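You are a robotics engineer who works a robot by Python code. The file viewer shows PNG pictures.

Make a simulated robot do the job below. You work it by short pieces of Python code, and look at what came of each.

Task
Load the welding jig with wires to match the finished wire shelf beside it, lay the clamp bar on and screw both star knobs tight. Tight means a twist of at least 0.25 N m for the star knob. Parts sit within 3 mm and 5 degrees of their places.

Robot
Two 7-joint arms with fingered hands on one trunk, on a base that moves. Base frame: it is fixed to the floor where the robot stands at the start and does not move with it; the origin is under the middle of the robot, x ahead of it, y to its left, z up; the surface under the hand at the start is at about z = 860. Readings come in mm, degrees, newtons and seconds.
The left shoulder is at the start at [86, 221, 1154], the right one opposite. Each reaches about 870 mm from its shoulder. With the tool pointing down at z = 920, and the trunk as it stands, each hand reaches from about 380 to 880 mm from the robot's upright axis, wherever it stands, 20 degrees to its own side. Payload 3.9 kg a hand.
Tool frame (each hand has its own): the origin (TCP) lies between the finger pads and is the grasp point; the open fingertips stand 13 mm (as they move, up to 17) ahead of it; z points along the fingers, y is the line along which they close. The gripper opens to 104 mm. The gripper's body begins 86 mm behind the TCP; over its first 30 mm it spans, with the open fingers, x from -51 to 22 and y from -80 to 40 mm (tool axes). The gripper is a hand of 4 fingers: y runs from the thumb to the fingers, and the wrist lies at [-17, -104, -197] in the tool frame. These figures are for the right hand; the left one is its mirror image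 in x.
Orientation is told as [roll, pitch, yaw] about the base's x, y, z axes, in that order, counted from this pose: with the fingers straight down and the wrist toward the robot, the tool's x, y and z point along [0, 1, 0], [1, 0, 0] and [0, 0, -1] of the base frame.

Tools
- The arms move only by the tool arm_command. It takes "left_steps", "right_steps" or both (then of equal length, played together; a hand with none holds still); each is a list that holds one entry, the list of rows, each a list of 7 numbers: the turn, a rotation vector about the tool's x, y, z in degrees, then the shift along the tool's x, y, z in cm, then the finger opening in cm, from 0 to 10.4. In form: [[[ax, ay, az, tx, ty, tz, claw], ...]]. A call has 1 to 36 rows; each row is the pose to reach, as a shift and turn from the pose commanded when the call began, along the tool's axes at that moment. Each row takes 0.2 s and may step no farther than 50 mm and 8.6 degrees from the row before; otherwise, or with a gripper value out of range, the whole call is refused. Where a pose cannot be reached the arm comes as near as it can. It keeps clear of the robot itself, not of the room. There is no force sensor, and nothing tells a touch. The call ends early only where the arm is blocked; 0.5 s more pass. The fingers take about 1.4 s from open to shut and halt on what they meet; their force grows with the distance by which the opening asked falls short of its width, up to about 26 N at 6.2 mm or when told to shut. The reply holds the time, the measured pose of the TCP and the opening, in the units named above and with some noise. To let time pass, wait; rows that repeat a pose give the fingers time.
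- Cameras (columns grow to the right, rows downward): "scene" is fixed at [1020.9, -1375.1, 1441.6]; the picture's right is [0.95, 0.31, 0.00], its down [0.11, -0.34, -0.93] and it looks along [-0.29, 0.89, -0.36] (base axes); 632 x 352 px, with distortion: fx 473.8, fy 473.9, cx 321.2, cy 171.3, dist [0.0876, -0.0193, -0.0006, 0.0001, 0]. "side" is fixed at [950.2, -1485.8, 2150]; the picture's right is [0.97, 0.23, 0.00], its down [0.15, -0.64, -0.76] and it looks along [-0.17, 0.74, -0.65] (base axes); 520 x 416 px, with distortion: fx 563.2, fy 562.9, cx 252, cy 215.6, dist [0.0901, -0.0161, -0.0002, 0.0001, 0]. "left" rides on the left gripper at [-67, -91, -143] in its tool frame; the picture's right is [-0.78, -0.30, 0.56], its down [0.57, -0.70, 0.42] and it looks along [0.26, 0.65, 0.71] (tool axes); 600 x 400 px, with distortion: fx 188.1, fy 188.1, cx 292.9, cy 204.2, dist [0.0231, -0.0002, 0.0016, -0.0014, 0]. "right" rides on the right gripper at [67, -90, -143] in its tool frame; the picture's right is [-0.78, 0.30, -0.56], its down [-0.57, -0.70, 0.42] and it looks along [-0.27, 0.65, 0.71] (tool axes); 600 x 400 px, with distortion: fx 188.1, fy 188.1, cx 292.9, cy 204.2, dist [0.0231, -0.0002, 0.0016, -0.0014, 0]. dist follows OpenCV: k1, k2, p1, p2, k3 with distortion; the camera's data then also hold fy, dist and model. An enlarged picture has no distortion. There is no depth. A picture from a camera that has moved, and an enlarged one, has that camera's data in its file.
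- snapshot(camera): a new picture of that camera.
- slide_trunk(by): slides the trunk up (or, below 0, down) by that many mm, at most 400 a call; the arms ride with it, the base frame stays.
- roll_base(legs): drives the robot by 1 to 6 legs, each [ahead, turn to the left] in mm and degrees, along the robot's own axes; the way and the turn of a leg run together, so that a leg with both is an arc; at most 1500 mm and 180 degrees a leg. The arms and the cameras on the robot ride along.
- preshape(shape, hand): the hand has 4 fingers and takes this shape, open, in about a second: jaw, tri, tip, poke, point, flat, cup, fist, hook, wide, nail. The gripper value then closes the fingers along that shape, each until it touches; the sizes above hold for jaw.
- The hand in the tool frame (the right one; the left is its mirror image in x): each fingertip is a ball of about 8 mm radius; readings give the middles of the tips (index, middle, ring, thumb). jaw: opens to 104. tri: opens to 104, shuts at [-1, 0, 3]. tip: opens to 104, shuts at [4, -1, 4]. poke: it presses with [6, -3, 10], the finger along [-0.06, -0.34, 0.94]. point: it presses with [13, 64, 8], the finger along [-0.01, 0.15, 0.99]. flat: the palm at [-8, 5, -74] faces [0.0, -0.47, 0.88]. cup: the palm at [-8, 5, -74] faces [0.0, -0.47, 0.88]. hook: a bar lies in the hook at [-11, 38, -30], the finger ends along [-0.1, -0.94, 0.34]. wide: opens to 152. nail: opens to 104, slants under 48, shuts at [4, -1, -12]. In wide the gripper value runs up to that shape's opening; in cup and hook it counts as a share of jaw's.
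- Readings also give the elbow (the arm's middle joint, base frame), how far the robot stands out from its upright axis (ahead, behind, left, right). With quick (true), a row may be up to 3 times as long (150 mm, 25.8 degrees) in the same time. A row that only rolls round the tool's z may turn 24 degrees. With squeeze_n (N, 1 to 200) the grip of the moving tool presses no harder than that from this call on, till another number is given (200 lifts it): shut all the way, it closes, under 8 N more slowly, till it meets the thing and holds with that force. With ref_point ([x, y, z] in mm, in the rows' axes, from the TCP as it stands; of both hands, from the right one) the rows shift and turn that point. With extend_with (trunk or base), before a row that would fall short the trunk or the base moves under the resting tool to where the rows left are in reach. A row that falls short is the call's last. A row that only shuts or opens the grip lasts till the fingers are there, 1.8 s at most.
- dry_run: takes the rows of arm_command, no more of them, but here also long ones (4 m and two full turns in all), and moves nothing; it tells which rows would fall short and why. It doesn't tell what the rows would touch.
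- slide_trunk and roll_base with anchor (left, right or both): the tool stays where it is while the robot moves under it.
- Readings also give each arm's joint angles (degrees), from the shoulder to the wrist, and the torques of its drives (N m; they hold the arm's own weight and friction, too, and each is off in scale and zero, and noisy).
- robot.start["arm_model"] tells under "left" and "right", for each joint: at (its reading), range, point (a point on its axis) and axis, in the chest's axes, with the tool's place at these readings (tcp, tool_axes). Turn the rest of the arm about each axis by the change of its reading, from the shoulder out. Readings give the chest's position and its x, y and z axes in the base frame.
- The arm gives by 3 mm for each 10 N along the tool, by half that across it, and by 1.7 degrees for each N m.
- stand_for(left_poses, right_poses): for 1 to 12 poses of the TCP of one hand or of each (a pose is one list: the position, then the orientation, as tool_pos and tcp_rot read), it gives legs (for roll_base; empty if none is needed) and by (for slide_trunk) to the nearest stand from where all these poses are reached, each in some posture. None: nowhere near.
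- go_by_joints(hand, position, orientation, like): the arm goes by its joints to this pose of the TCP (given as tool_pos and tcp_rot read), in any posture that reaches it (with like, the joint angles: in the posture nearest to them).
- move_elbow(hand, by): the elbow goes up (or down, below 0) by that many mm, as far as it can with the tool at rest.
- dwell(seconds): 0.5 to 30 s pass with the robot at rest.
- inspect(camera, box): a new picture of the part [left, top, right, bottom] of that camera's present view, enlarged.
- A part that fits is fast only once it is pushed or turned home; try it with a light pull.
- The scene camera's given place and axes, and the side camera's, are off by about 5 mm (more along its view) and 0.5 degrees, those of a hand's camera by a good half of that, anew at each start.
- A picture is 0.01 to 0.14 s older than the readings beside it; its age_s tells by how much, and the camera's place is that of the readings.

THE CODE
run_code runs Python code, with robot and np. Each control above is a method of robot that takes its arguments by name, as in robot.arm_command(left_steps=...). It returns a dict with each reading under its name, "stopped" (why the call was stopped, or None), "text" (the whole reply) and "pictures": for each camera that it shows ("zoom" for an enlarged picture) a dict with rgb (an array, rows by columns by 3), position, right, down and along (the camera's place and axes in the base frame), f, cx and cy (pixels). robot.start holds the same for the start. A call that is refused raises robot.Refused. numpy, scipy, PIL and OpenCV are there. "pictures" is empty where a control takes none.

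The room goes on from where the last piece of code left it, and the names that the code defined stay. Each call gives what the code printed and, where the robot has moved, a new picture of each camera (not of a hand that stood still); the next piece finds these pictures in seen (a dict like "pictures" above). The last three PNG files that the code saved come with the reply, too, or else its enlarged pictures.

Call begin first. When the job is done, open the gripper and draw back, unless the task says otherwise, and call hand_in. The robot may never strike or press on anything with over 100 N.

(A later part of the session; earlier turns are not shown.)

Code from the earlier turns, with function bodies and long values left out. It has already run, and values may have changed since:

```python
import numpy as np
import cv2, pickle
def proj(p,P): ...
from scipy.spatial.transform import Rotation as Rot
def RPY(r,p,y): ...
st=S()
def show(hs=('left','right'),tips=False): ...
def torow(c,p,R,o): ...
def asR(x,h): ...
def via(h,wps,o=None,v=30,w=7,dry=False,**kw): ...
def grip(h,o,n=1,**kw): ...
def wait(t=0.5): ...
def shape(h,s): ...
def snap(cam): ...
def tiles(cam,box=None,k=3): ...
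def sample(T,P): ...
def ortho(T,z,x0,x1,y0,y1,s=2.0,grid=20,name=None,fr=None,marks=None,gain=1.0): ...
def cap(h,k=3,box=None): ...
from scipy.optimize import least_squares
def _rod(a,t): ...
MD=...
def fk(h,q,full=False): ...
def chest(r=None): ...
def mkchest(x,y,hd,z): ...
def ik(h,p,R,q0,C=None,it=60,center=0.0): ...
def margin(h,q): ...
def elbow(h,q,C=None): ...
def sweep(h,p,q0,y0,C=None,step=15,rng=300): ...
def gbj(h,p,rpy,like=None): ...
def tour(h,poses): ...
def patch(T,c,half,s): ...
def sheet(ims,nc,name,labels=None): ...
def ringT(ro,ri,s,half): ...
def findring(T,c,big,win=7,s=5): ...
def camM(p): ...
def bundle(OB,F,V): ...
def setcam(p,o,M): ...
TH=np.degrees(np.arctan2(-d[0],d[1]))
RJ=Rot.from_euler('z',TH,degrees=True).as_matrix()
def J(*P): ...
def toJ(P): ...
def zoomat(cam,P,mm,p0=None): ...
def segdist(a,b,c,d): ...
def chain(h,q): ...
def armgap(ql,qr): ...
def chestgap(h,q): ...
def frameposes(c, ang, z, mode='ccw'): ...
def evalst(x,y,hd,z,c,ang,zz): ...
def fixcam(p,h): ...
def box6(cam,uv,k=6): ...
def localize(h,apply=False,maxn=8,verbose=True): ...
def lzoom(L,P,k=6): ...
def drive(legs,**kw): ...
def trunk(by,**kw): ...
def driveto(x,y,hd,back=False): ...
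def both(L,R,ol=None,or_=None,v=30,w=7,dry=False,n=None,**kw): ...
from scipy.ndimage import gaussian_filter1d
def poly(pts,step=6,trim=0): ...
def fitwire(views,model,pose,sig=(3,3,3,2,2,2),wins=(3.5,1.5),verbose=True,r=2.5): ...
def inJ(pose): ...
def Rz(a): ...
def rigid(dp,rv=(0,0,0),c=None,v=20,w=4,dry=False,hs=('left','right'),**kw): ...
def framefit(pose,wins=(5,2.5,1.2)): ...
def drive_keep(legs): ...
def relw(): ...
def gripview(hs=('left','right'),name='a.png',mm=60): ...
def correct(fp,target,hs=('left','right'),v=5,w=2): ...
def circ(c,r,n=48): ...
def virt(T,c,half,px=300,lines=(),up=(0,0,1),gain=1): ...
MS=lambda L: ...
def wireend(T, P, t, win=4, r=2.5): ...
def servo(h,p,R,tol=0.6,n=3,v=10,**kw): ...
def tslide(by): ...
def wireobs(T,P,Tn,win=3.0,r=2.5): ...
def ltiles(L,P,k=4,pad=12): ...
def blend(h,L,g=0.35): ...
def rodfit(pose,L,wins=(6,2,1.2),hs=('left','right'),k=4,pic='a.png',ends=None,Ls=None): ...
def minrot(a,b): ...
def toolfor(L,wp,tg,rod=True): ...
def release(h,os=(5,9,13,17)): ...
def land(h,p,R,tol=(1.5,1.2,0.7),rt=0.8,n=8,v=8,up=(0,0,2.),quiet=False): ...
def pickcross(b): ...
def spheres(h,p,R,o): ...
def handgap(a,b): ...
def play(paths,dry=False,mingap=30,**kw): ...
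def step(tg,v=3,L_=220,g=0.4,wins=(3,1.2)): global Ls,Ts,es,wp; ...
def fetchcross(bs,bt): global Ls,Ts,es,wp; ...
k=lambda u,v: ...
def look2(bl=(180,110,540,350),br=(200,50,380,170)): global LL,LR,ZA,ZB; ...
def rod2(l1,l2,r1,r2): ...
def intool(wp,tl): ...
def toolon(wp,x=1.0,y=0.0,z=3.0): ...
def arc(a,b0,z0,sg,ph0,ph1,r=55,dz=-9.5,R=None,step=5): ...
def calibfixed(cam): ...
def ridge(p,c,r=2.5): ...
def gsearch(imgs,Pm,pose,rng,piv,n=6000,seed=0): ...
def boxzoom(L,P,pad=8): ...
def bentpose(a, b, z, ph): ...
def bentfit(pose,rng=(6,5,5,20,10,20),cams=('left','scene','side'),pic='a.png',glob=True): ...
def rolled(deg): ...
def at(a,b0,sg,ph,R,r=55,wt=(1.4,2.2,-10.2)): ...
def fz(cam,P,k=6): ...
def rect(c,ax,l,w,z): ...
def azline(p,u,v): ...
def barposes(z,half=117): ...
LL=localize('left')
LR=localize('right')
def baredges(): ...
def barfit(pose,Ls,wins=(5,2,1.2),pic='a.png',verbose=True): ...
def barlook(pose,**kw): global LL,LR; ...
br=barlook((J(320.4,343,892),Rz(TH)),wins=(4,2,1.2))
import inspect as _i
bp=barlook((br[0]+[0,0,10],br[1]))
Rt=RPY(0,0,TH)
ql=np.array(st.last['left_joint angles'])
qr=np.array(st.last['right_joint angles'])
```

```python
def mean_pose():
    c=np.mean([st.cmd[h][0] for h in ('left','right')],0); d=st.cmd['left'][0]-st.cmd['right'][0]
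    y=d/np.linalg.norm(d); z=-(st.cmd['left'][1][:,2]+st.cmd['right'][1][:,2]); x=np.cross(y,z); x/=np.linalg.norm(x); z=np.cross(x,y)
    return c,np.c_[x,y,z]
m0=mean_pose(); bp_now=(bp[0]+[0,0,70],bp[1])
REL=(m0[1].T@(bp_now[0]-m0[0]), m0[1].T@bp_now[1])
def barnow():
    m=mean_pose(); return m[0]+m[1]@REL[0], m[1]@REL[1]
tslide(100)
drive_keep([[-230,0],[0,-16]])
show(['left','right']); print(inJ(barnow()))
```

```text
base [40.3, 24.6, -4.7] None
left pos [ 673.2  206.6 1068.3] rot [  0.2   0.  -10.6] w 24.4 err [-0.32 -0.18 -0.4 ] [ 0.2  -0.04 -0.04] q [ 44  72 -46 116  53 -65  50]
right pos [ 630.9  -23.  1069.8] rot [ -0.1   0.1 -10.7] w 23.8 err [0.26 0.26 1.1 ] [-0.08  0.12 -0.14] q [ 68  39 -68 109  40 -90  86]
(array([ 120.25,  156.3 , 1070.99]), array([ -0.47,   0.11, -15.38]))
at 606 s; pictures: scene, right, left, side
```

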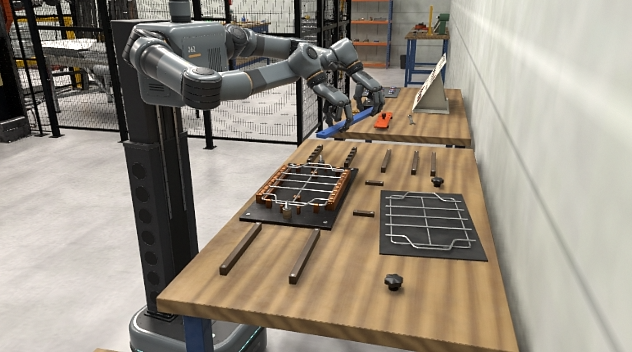

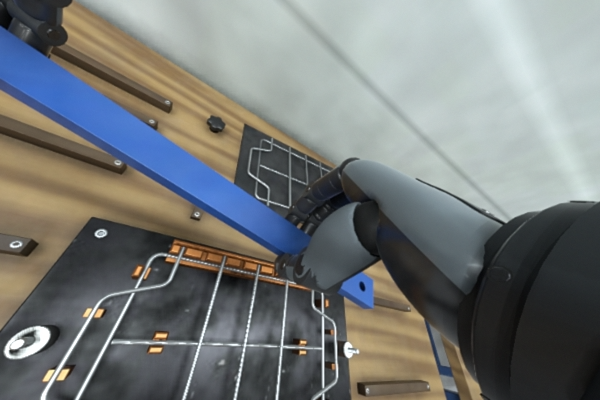

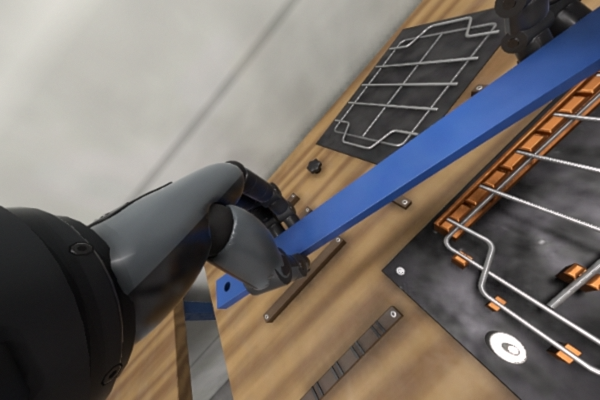

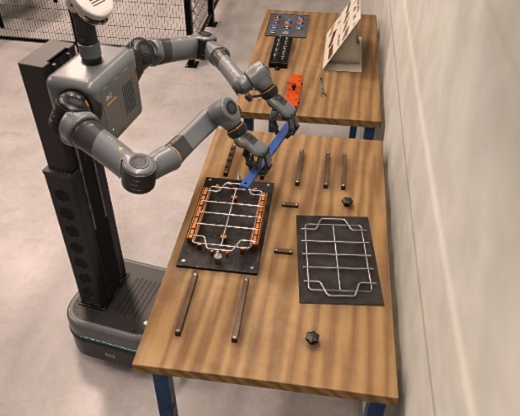

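```python
def barto(z,fp=None,v=15,w=3,dry=False,da=0,db=0):
    fp=fp or barnow(); tg=(J(da,db,z),Rz(TH))
    return rigid(tg[0]-fp[0],Rot.from_matrix(tg[1]@fp[1].T).as_rotvec(degrees=True),c=fp[0],v=v,w=w,dry=dry)
print(barto(960,dry=True))
barto(960)
show(['left','right'])
bp=barlook(barnow()); print(inJ(bp),LL['n'],LR['n'])
```

```text
{'stopped': None, 'text': 'every row is in reach\nleft fingertips at the last pose, as now bent (base frame): [[556.0, 35.0, 954.0], [554.0, 55.0, 954.0], [529.0, 71.0, 1023.0], [515.0, 41.0, 956.0]]\nright fingertips at the last pose, as now bent (base frame): [[575.0, -181.0, 953.0], [576.0, -201.0, 954.0], [553.0, -222.0, 1021.0], [536.0, -193.0, 954.0]]', 'every row is in reach': '', 'left fingertips at the last pose, as now bent (base frame)': [[556.0, 35.0, 954.0], [554.0, 55.0, 954.0], [529.0, 71.0, 1023.0], [515.0, 41.0, 956.0]], 'right fingertips at the last pose, as now bent (base frame)': [[575.0, -181.0, 953.0], [576.0, -201.0, 954.0], [553.0, -222.0, 1021.0], [536.0, -193.0, 954.0]], 'pictures': {}}
left pos [533.8  41.2 958.8] rot [ 0.5 -0.2  4.8] w 24.1 err [-2.69 -1.01  0.13] [ 0.03 -0.09 -0.02] q [ 40  44 -68 125  15 -93  90]
right pos [ 555.4 -191.3  958.1] rot [ 0.2 -0.1  4.5] w 23.8 err [-0.75 -0.35  1.37] [-0.27 -0.02 -0.32] q [ 42  73 -68 127  29 -56  71]
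bar n 289 inl 255 med 0.18 [ -1.96  -3.26 961.85] [-0.1  -0.65 -0.29] holes [ -0.92 201.74 961.48] [  -2.99 -208.25  962.22]
   left along 119.0 top edges in tool [ -0.02 -14.42  -2.79] [ 0.07 15.58 -3.04]
   right along -115.6 top edges in tool [ -0.08 -15.54  -1.88] [ 0.1  14.46 -2.13]
(array([ -1.96,  -3.26, 961.85]), array([-0.1 , -0.65, -0.29])) 5 5
at 611 s; pictures: scene, right, left, side, a.png
```

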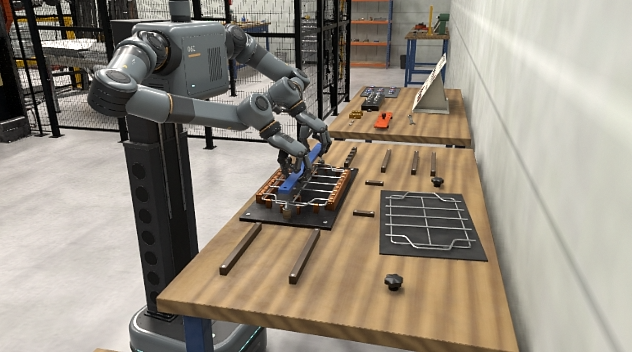

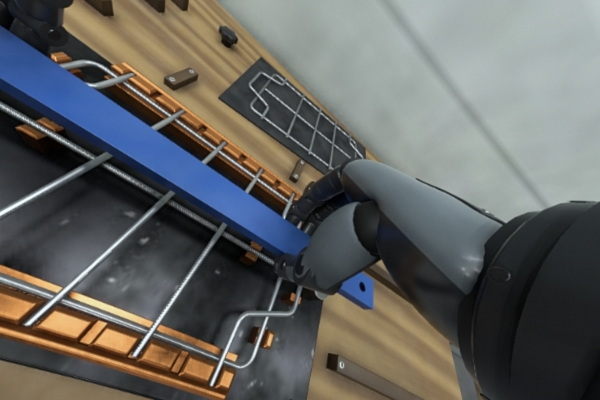

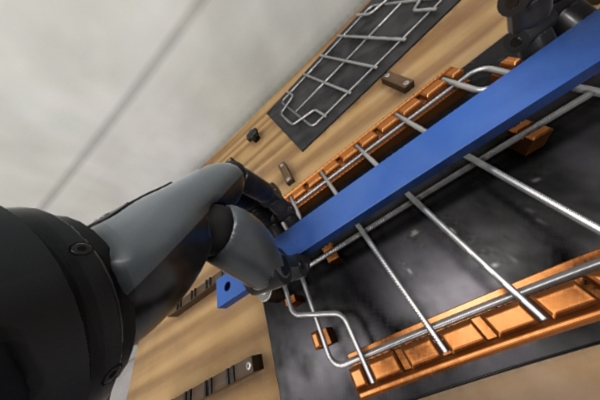

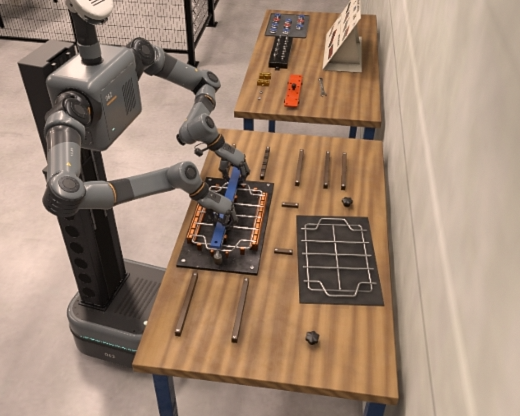

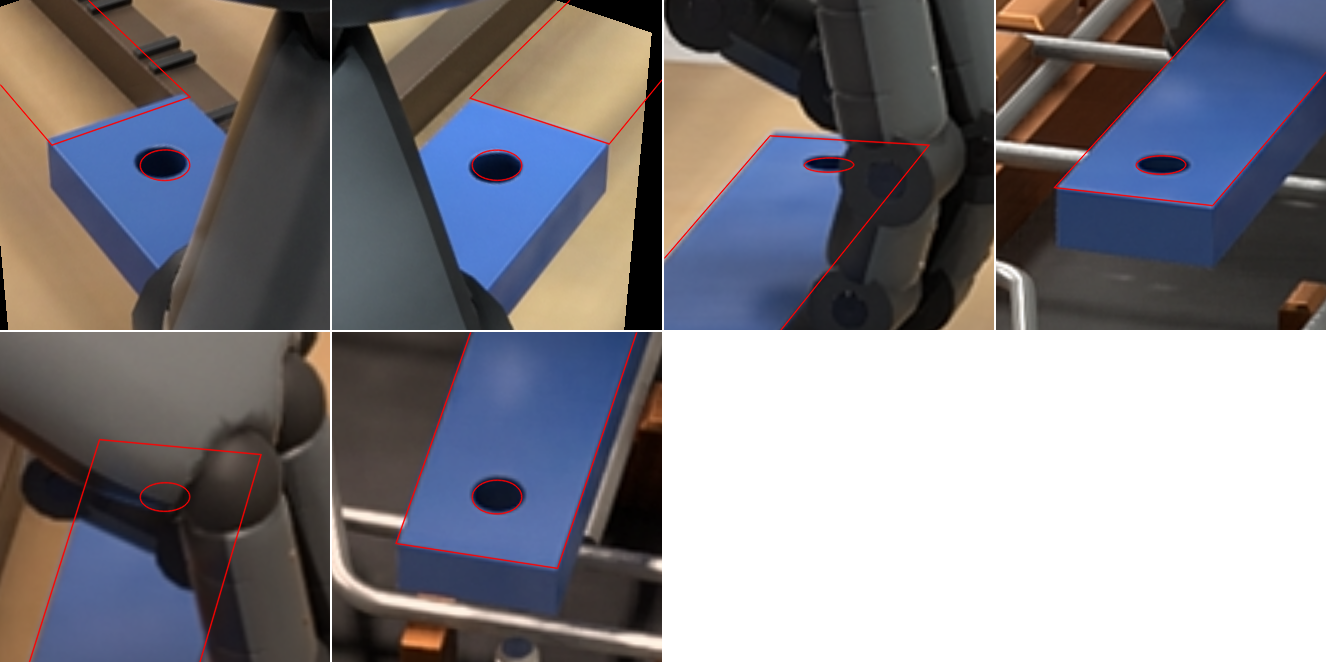

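```python
def setrel(bp,g=1.0):
    global REL
    old=barnow(); p=old[0]+g*(bp[0]-old[0]); R=Rot.from_rotvec(g*Rot.from_matrix(bp[1]@old[1].T).as_rotvec()).as_matrix()@old[1]
    m0=mean_pose(); REL=(m0[1].T@(p-m0[0]), m0[1].T@R)
setrel(bp,0.8)
barto(938,v=6)
show(['left','right'])
bp=barlook(barnow()); print(inJ(bp),LL['n'],LR['n'])
```

```text
left pos [536.6  44.  935.1] rot [0.5 0.4 4.7] w 24.1 err [-0.72 -0.91 -0.24] [-0.06 -0.02 -0.35] q [ 39  45 -70 123  14 -90  91]
right pos [ 557.4 -190.   934.1] rot [0.3 0.7 4.6] w 23.7 err [-0.49 -1.83  1.03] [-0.28  0.26 -0.45] q [ 41  71 -70 124  27 -55  72]
bar n 300 inl 263 med 0.21 [  0.16  -1.62 938.1 ] [ 0.09 -0.11 -0.01] holes [  0.19 203.38 938.43] [   0.13 -206.62  937.77]
   left along 120.6 top edges in tool [ -0.07 -15.92  -2.3 ] [ 0.1  14.07 -2.57]
   right along -116.1 top edges in tool [ -0.13 -16.6   -2.48] [ 0.12 13.4  -2.87]
(array([  0.16,  -1.62, 938.1 ]), array([ 0.09, -0.11, -0.01])) 5 5
at 613 s; pictures: scene, right, left, side, a.png
```

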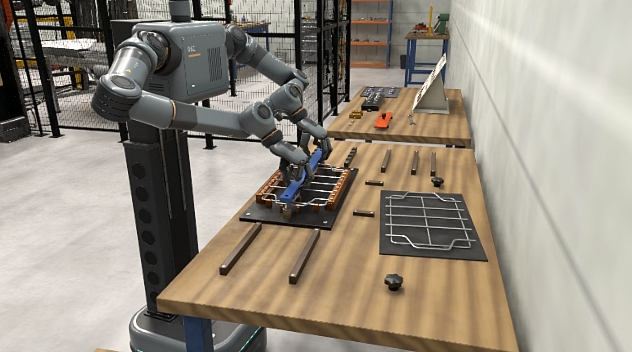

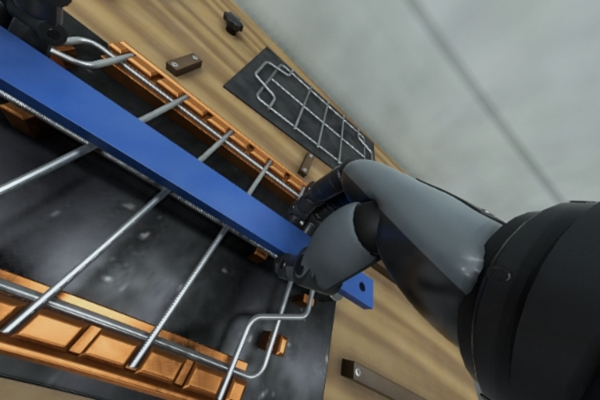

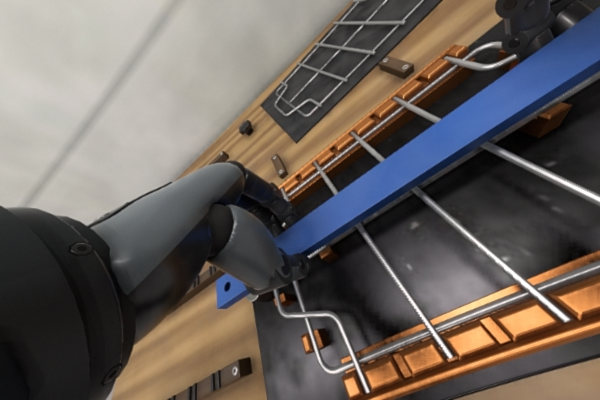

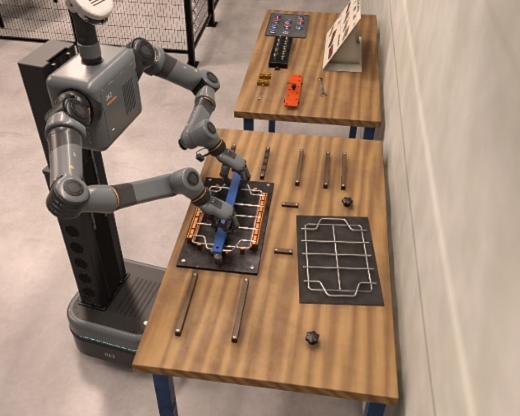

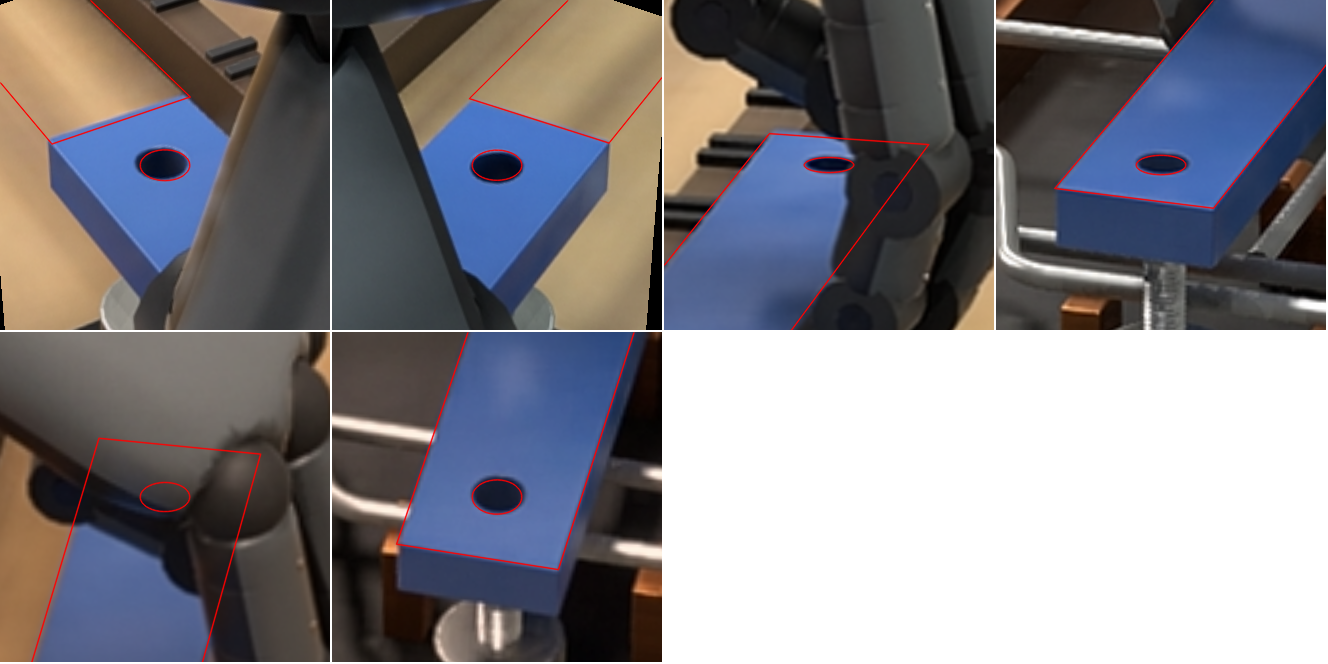

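```python
setrel((bp[0]+RJ@[0,0.5,0],bp[1]),0.7)
barto(935.5,v=3)
barto(930.5,v=2)
show(['left','right'])
bp=barlook(barnow()); print(inJ(bp),LL['n'],LR['n'])
print(st.last['left_joint torques'],st.last['right_joint torques'])
```

```text
left pos [535.6  45.  927.3] rot [0.4 0.5 4.8] w 24.2 err [-1.52 -0.68 -0.33] [-0.09 -0.   -0.25] q [ 38  45 -70 122  13 -89  91]
right pos [ 557.3 -188.2  926.7] rot [0.3 0.6 4.6] w 23.7 err [-0.42 -0.8   1.08] [-0.2   0.09 -0.45] q [ 40  70 -70 123  26 -54  72]
bar n 303 inl 265 med 0.2 [  0.3  -0.1 930.7] [ 0.09 -0.03  0.11] holes [ -0.09 204.9  931.01] [   0.69 -205.1   930.4 ]
   left along 118.6 top edges in tool [ -0.05 -15.47  -4.37] [ 0.09 14.53 -4.69]
   right along -116.0 top edges in tool [ -0.15 -16.54  -4.75] [ 0.15 13.45 -5.17]
(array([  0.3,  -0.1, 930.7]), array([ 0.09, -0.03,  0.11])) 5 5
[11.89, 2.16, 7.97, 3.07, -1.79, -0.7, 0.0] [13.1, 7.58, 9.57, 2.99, -1.37, -0.03, 0.04]
at 616 s; pictures: scene, right, left, side, a.png
```

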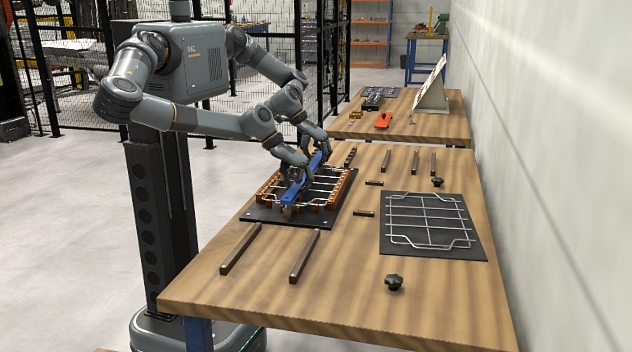

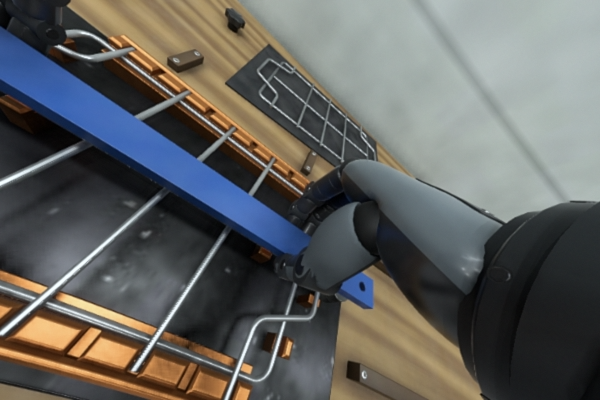

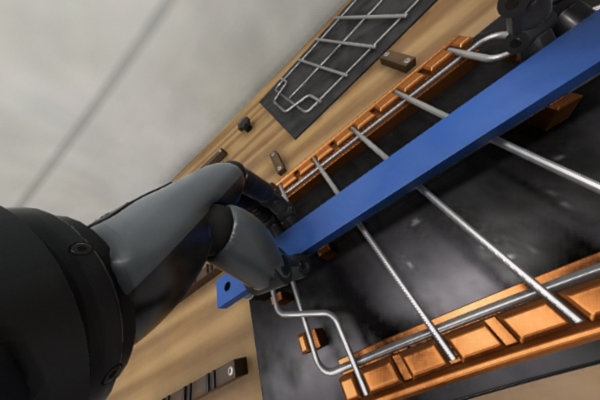

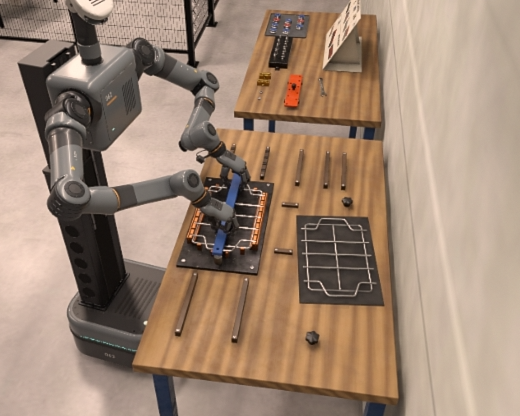

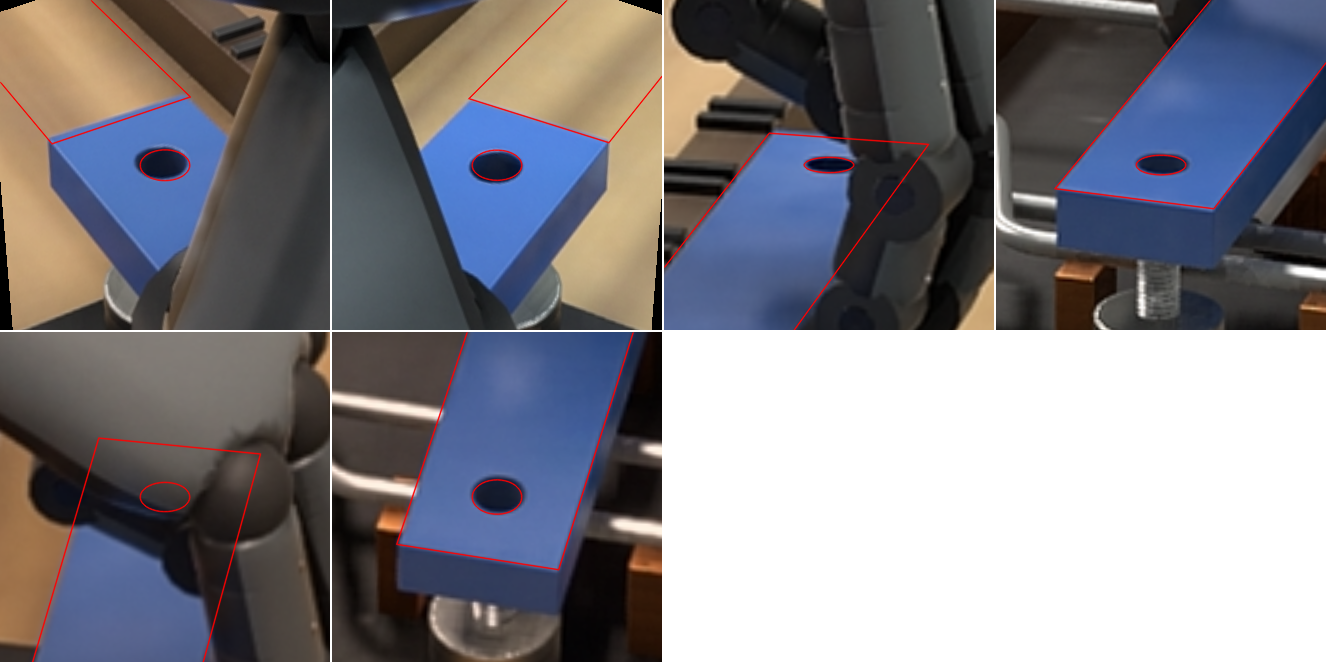

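```python
setrel(bp,0.5)
barto(921,v=3)
show(['left','right'])
bp=barlook(barnow()); print(inJ(bp),LL['n'],LR['n'])
assert abs(bp[0][2]-921)<1.8
setrel(bp,0.4)
barto(914,v=3)
show(['left','right'])
bp=barlook(barnow()); print(inJ(bp),LL['n'],LR['n'])
print(st.last['left_joint torques'],st.last['right_joint torques'])
```

```text
left pos [534.4  46.  917.7] rot [0.4 0.4 5.1] w 24.2 err [-2.68  0.28 -0.24] [-0.04 -0.11  0.1 ] q [ 37  44 -71 121  12 -88  92]
right pos [ 556.6 -188.4  917.3] rot [0.3 0.7 4.6] w 23.8 err [-0.86 -1.02  1.19] [-0.17  0.18 -0.4 ] q [ 40  69 -71 122  24 -54  72]
bar n 302 inl 265 med 0.19 [ -0.49  -0.09 920.22] [-0.3   0.01  0.08] holes [ -0.77 204.91 919.14] [  -0.21 -205.08  921.31]
   left along 120.0 top edges in tool [ -0.01 -14.55  -1.84] [ 0.06 15.45 -2.03]
   right along -114.9 top edges in tool [ -0.11 -15.89  -3.15] [ 0.17 14.1  -3.48]
(array([ -0.49,  -0.09, 920.22]), array([-0.3 ,  0.01,  0.08])) 5 5
left pos [536.4  45.1 910.9] rot [0.4 0.4 5. ] w 24.1 err [-0.94 -0.69 -0.6 ] [-0.16 -0.12  0.03] q [ 37  44 -71 120  11 -87  92]
right pos [ 556.8 -189.   910.2] rot [0.3 0.7 4.6] w 23.2 err [-0.79 -1.68  1.03] [-0.29  0.17 -0.37] q [ 39  68 -71 120  23 -53  72]
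bar n 299 inl 257 med 0.21 [ -0.    -0.14 913.34] [-0.1  -0.15 -0.23] holes [  0.84 204.86 912.97] [  -0.84 -205.13  913.71]
   left along 120.1 top edges in tool [  0.07 -16.52  -1.38] [-0.03 13.48 -1.64]
   right along -116.8 top edges in tool [ -0.02 -16.33  -3.22] [ 0.04 13.67 -3.61]
(array([ -0.  ,  -0.14, 913.34]), array([-0.1 , -0.15, -0.23])) 5 5
[12.12, 1.88, 8.14, 3.19, -1.76, -0.42, 0.04] [12.2, 7.27, 8.82, 3.29, -1.13, -0.15, 0.02]
at 620 s; pictures: scene, right, left, side, a.png
```

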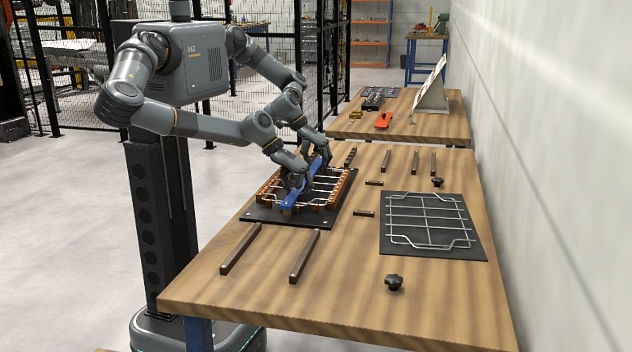

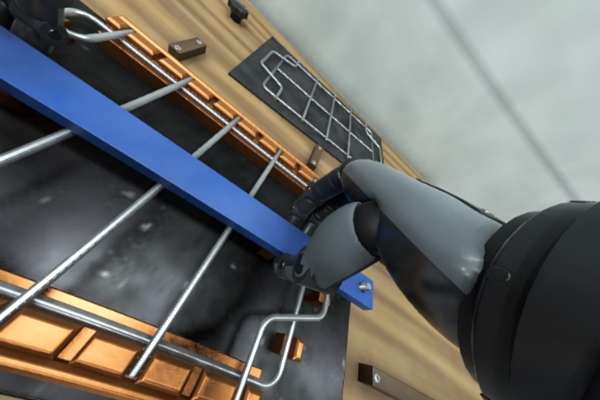

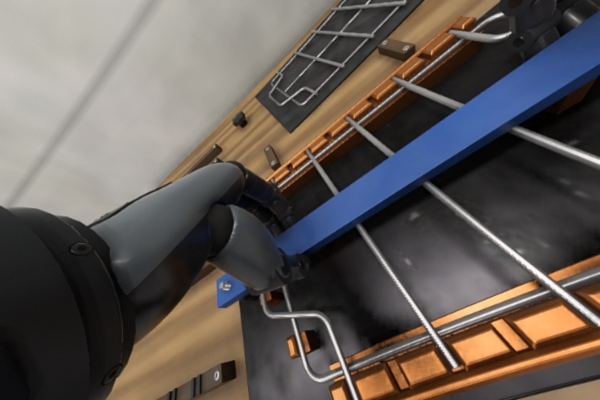

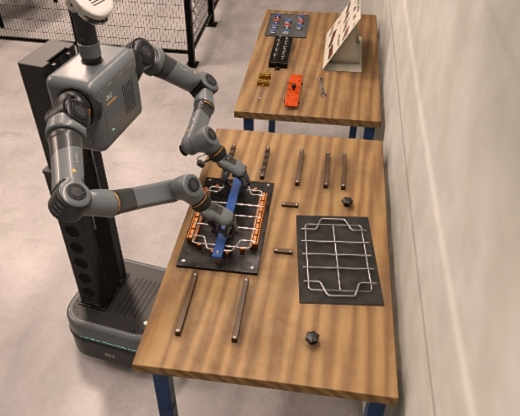

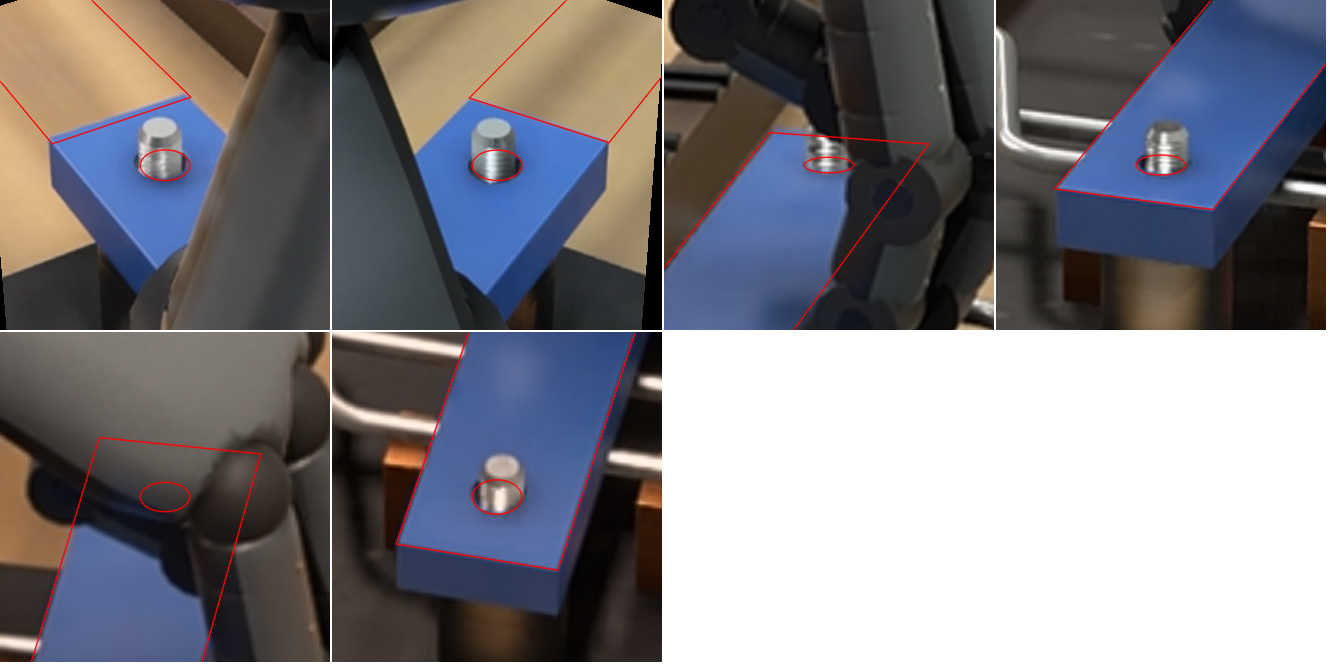

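```python
rigid([0,0,-1.4],v=2)
for o in (24,29,34,39): both(None,None,o,o,n=1)
show(['left','right'])
rigid([0,0,20],v=6)
rigid([0,0,50],v=15)
bp=barlook((J(0,0,912),Rz(TH))); print(inJ(bp),LL['n'],LR['n'])
K1=J(400,155,885);K2=J(313,-462,885)
ims=[]
for K in (K1,K2):
    for cam in ('scene','side'):
        T=fz(cam,K); ims.append(virt(T,K-[0,0,10],40,400,[circ(K,20)] if False else [])['rgb'])
sheet(ims,4,'b.png')
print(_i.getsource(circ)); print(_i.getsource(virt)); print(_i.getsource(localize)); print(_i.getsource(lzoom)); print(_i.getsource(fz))
```

```text
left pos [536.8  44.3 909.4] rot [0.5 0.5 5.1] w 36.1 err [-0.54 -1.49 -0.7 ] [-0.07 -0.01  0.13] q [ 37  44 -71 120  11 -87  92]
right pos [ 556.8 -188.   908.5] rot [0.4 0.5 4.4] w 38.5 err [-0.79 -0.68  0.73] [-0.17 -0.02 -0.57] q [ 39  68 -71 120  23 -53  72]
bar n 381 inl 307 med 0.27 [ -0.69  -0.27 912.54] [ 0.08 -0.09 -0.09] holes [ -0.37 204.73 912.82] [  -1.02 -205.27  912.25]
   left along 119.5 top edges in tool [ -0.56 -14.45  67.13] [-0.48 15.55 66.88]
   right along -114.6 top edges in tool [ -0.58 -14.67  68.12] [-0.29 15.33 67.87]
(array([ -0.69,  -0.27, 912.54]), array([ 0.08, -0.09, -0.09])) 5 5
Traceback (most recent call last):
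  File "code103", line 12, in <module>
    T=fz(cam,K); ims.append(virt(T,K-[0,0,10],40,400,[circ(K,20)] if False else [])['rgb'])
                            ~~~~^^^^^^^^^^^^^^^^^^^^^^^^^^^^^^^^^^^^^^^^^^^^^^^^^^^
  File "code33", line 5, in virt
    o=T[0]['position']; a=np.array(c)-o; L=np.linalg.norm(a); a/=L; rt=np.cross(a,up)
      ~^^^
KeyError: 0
at 629 s; pictures: scene, right, left, side, a.png
```

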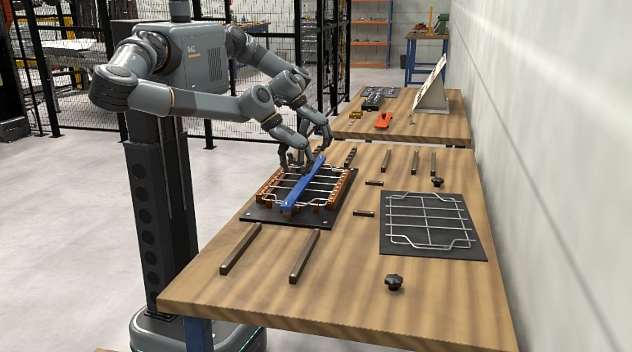

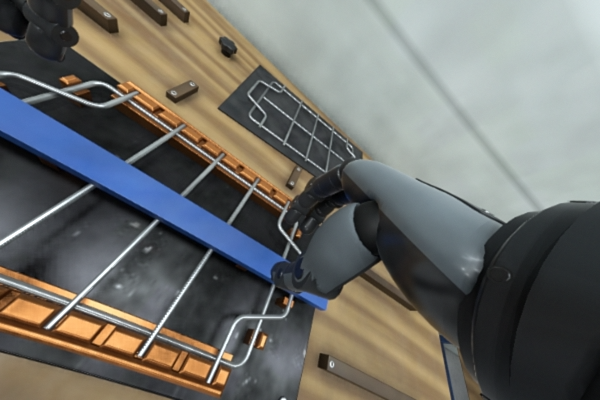

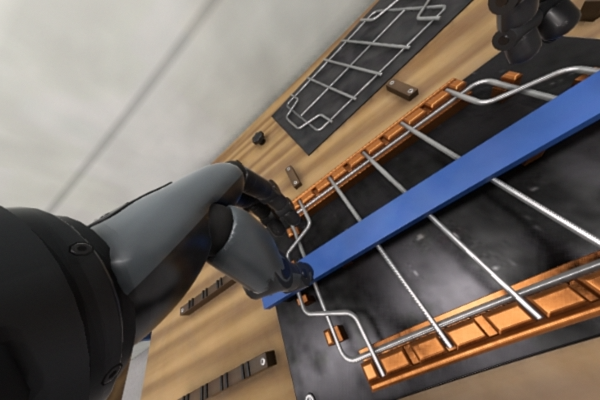

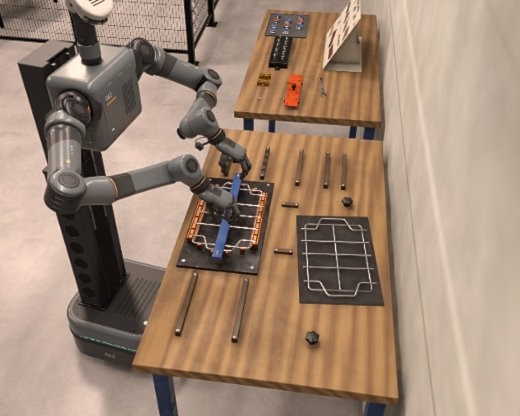

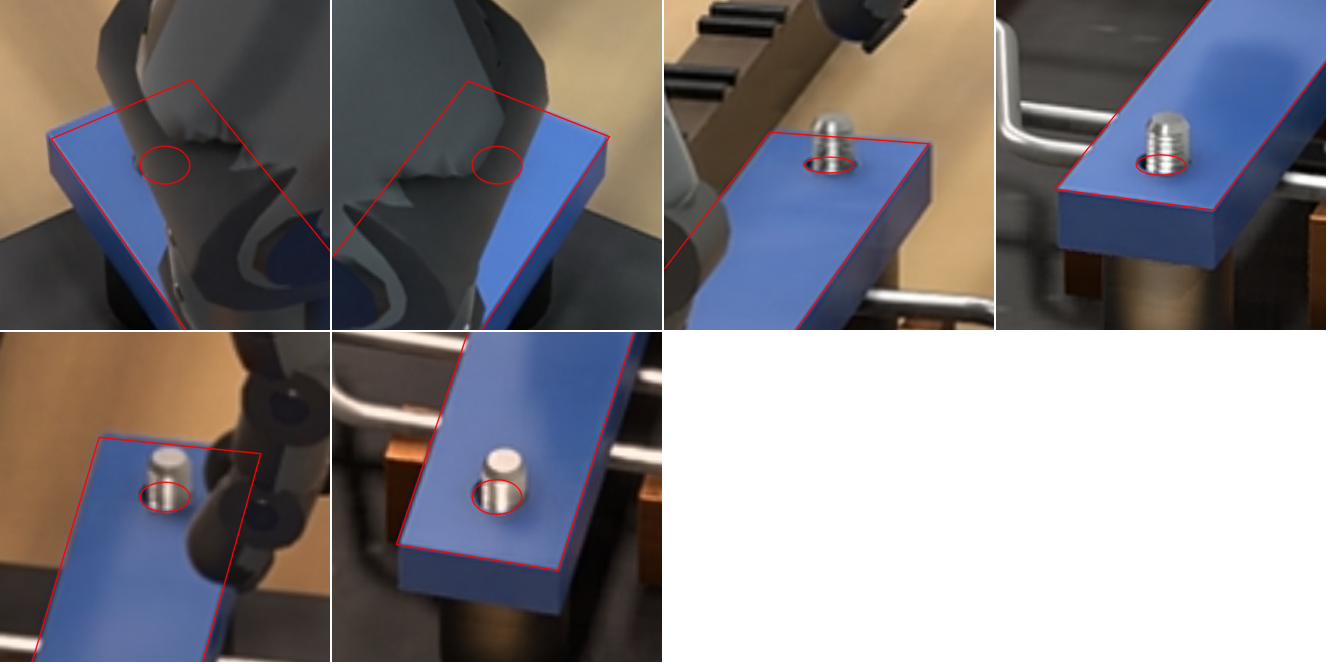

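```python
ims=[];KT={}
for i,K in enumerate((K1,K2)):
    for cam in ('scene','side'):
        T=[fz(cam,K)]; KT[i,cam]=T; ims.append(virt(T,K-[0,0,10],36,500,[])['rgb'])
sheet(ims,2,'b.png')
```

```text
at 629 s; pictures: b.png
```

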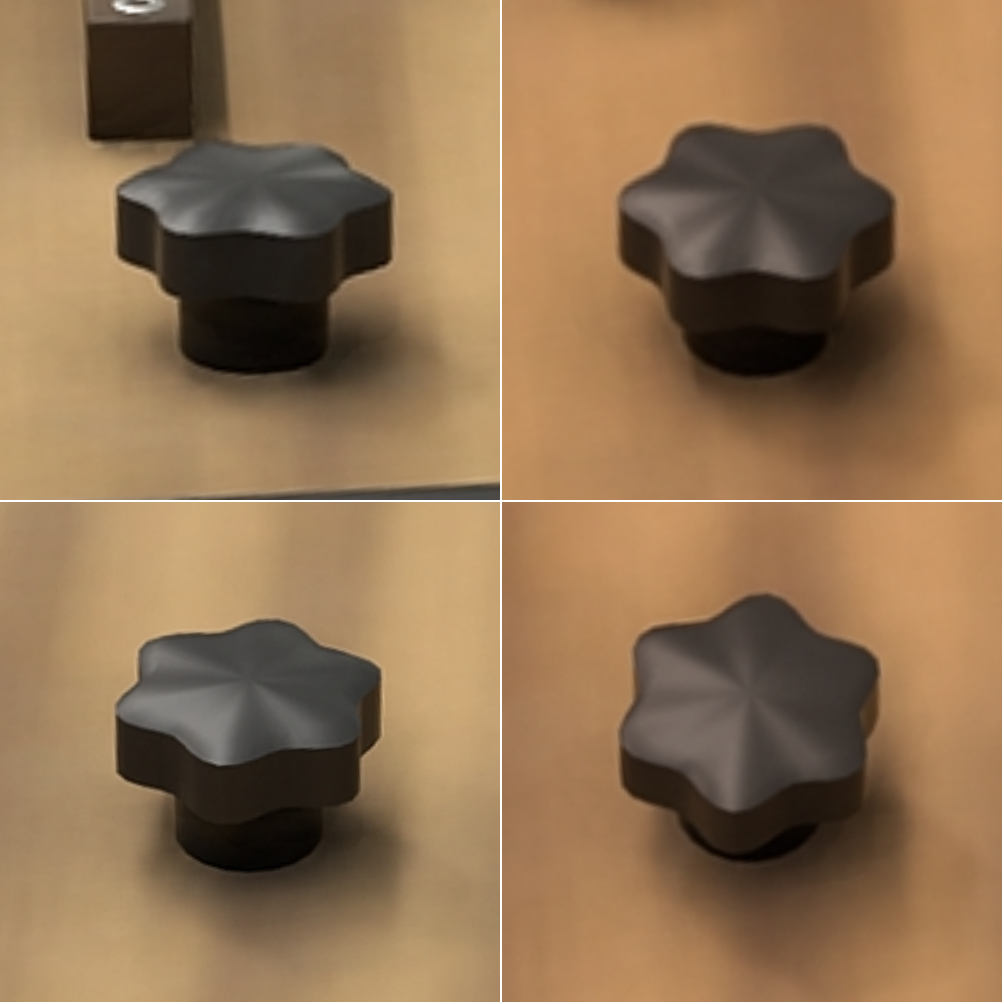

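```python
from scipy.optimize import minimize
from scipy.ndimage import distance_transform_edt, map_coordinates, gaussian_filter
KP=dict(R0=18.,A=2.,H=25.,T=11.,r=10.5,cone=0.)
def knobrings(c,R,kp=None,n=72):
    # c: hub bottom centre, R: orientation (x axis through a lobe)
    kp=kp or KP; t=np.linspace(0,2*np.pi,n+1); rr=kp['R0']+kp['A']*np.cos(6*t); e=np.stack([np.cos(t),np.sin(t),0*t],1)
    loc=[e*rr[:,None]+[0,0,kp['H']],e*rr[:,None]+[0,0,kp['H']-kp['T']],e*kp['r']+[0,0,kp['H']-kp['T']],e*kp['r']]
    return [l@R.T+c for l in loc]
def knobmask(cam,c,R,kp=None,ss=1):
    px=cam['rgb'].shape[0]; m=np.zeros((px,px),np.uint8); g=[np.round(proj(cam,l)*16).astype(np.int32) for l in knobrings(c,R,kp)]
    for l in g: cv2.fillPoly(m,[l],255,cv2.LINE_8,4)
    for a,b in ((0,1),(2,3)):
        for i in range(len(g[0])-1): cv2.fillConvexPoly(m,np.array([g[a][i],g[a][i+1],g[b][i+1],g[b][i]]),255,cv2.LINE_8,4)
    return m
def darkmask(im):
    im=im.astype(float); return 1/(1+np.exp((im[...,0]-im[...,2]-26)/4))
views={k:virt(T,(K1,K2)[k[0]]-[0,0,10],32,400) for k,T in KT.items()}
D={k:darkmask(v['rgb']) for k,v in views.items()}
def unpack(x):
    kp=dict(R0=x[6],A=x[7],H=x[8],T=x[9],r=x[10]); return [(J(x[0],x[1],860),Rz(TH+x[2]*3)),(J(x[3],x[4],860),Rz(TH+x[5]*3))],kp
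def cost(x):
    P,kp=unpack(x); return sum(np.abs(knobmask(v,*P[k[0]],kp)/255-D[k]).sum() for k,v in views.items())
x=np.array([400.5,155,-1,313,-462,-6,18,2,25,11,10.5])
for i in (2,5):
    cs=[]
    for a in np.arange(-10,10,1.): y=x.copy();y[i]=a;cs.append(cost(y))
    x[i]=np.arange(-10,10,1.)[np.argmin(cs)]
for stp in (1,.5,.25,.12):
    for it in range(6):
        imp=False;c0=cost(x)
        for i in range(len(x)):
            for s in (1,-1):
                y=x.copy();y[i]+=s*stp;c=cost(y)
                if c<c0: x=y;c0=c;imp=True;break
        if not imp:break
print(x,c0); KPOS,kp=unpack(x)
sheet([virt(KT[k],(K1,K2)[k[0]]-[0,0,10],32,500,knobrings(*KPOS[k[0]],kp))['rgb'] for k in KT],2,'b.png')
```

```text
[ 400.88  153.87   -1.5   312.99 -460.75    7.12   16.5     2.     25.38   10.88   10.5 ] 31368.184019762688
at 629 s; pictures: b.png
```

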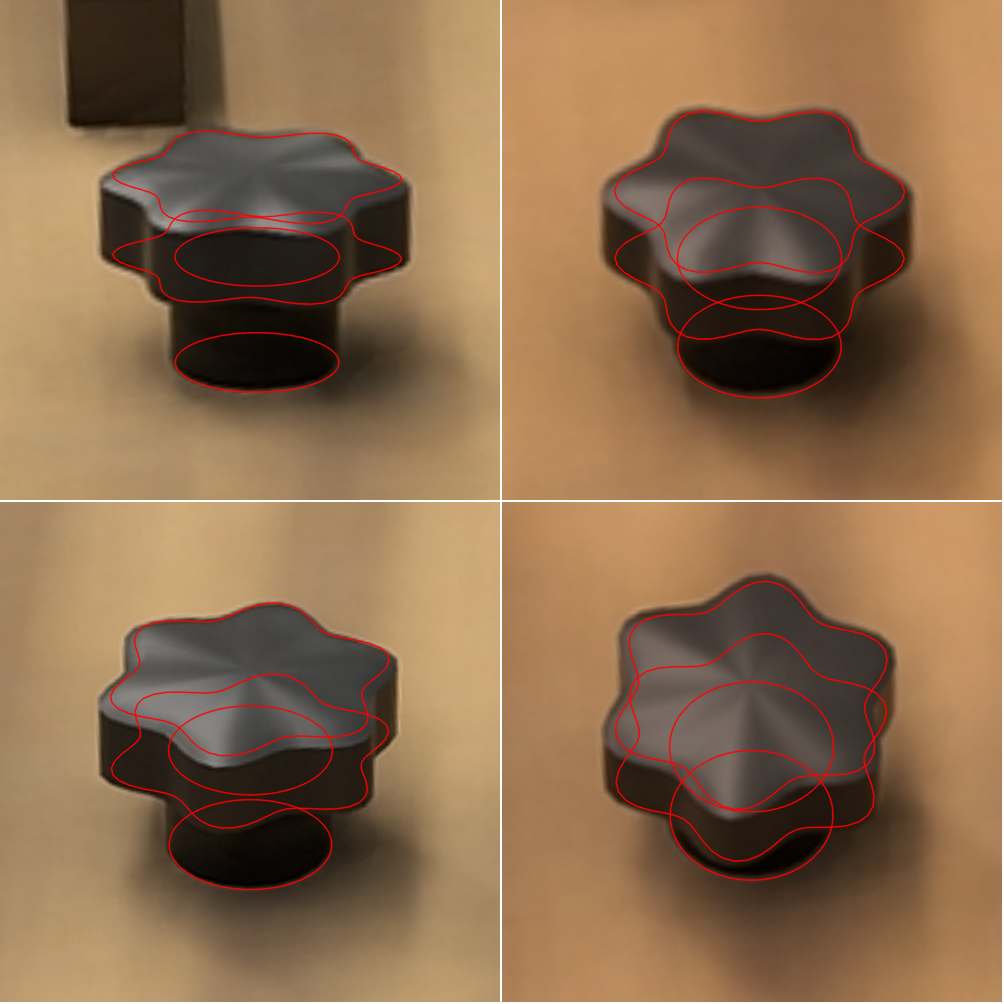

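```python
def kin(P,kp,eps=0.25):
    r=np.hypot(P[...,0],P[...,1]); t=np.arctan2(P[...,1],P[...,0]); z=P[...,2]
    return ((r<kp['R0']+kp['A']*np.cos(6*t)-eps)&(z>kp['H']-kp['T']+eps)&(z<kp['H']-eps))|((r<kp['r']-eps)&(z>eps)&(z<kp['H']-eps))
def kpt(kind,t,u,kp):
    e=np.stack([np.cos(t),np.sin(t),0*t],-1); rr=np.where(kind<3,kp['R0']+kp['A']*np.cos(6*t),kp['r'])
    z=np.select([kind==0,kind==1,kind==2,kind==3,kind==4],[kp['H']+0*t,kp['H']-kp['T']+0*t,kp['H']-kp['T']*u,0*t,(kp['H']-kp['T'])*u])
    return e*rr[:,None]+np.outer(z,[0,0,1])
def kedges(ol,kp):
    out=[]
    for t in np.radians(np.arange(0,360,5)): out+= [(0,t,0),(1,t,0)]
    for t in np.radians(np.arange(0,360,10)): out.append((3,t,0))
    tt=np.radians(np.arange(0,360.1,0.5))
    for kind in (2,4):
        P=kpt(np.full(len(tt),kind),tt,0*tt+.5,kp); d=np.gradient(P,axis=0); nn=np.c_[d[:,1],-d[:,0]]; f=((ol-P)[:,:2]*nn).sum(1)
        for i in np.where(f[:-1]*f[1:]<0)[0]:
            for u in (.15,.3,.45,.6,.75,.9): out.append((kind,tt[i],u))
    o=np.array(out); kind=o[:,0].astype(int); P=kpt(kind,o[:,1],o[:,2],kp)
    tg=np.where(np.isin(kind,(2,4))[:,None],[0,0,1.],kpt(kind,o[:,1]+.01,o[:,2],kp)-kpt(kind,o[:,1]-.01,o[:,2],kp)); tg/=np.linalg.norm(tg,axis=1)[:,None]
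    d=ol-P; d/=np.linalg.norm(d,axis=1)[:,None]; S=np.arange(0.5,50,0.5)
    vis=~kin(P[:,None]+S[None,:,None]*d[:,None],kp,0.1).any(1)
    return kind[vis],o[vis,1],o[vis,2],tg[vis]
def knobobs(pose,Ts,kp,win,occ=None,gmin=0.08):
    c,R=pose;O=[]
    for ti,T in enumerate(Ts):
        o=T[0]['position']; kind,t,u,tg=kedges(R.T@(o-c),kp); P=kpt(kind,t,u,kp)@R.T+c; tw=tg@R.T
        n=np.cross(tw,P-o); n/=np.linalg.norm(n,axis=1)[:,None]
        s=np.arange(-win-.8,win+.801,0.1); Q=P[:,None,None]+s[None,:,None,None]*n[:,None,None]+np.array([-.4,0,.4])[None,None,:,None]*tw[:,None,None]
        col=sample(T,Q.reshape(-1,3)).reshape(len(P),len(s),3,3); ok=(col.sum(3)>0).all((1,2)); col=np.log(col.mean(2)+25)
        g=np.linalg.norm(gaussian_filter1d(col,2,axis=1,order=1),axis=2)*10
        if occ is not None: ok&=~occ(P,o)
        for i in np.where(ok)[0]:
            j=np.argmax(g[i,8:-8])+8
            if g[i,j]>gmin and 8<j<len(s)-9: O.append((kind[i],t[i],u[i],*(P[i]+n[i]*s[j]),*n[i],min(1,g[i,j]/0.6),ti))
    return np.array(O)
def kres(O,pose,kp): return ((kpt(O[:,0].astype(int),O[:,1],O[:,2],kp)@pose[1].T+pose[0]-O[:,3:6])*O[:,6:9]).sum(1)*O[:,9]
x=np.array([400.5,154.5,-1.5,312.9,-460.7,7.1,18,2,24.5,10.5,10.7])
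for win in (2,1.2,0.8,0.6):
    P,kp=unpack(x); Os=[knobobs(P[i],[KT[i,'scene'],KT[i,'side']],kp,win) for i in (0,1)]
    def res(x):
        P,kp=unpack(x); return np.concatenate([kres(Os[i],P[i],kp) for i in (0,1)])
    x=least_squares(res,x,loss='cauchy',f_scale=0.2).x
print(x,np.median(np.abs(res(x)))); KPOS,kp=unpack(x)
sheet([virt(KT[k],(K1,K2)[k[0]]-[0,0,10],32,500,knobrings(*KPOS[k[0]],kp))['rgb'] for k in KT],2,'b.png')
```

```text
[ 400.61  154.93   -1.74  312.71 -459.86    6.91   17.94    1.78   23.93    9.86   10.58] 0.09865360691409436
at 629 s; pictures: b.png
```

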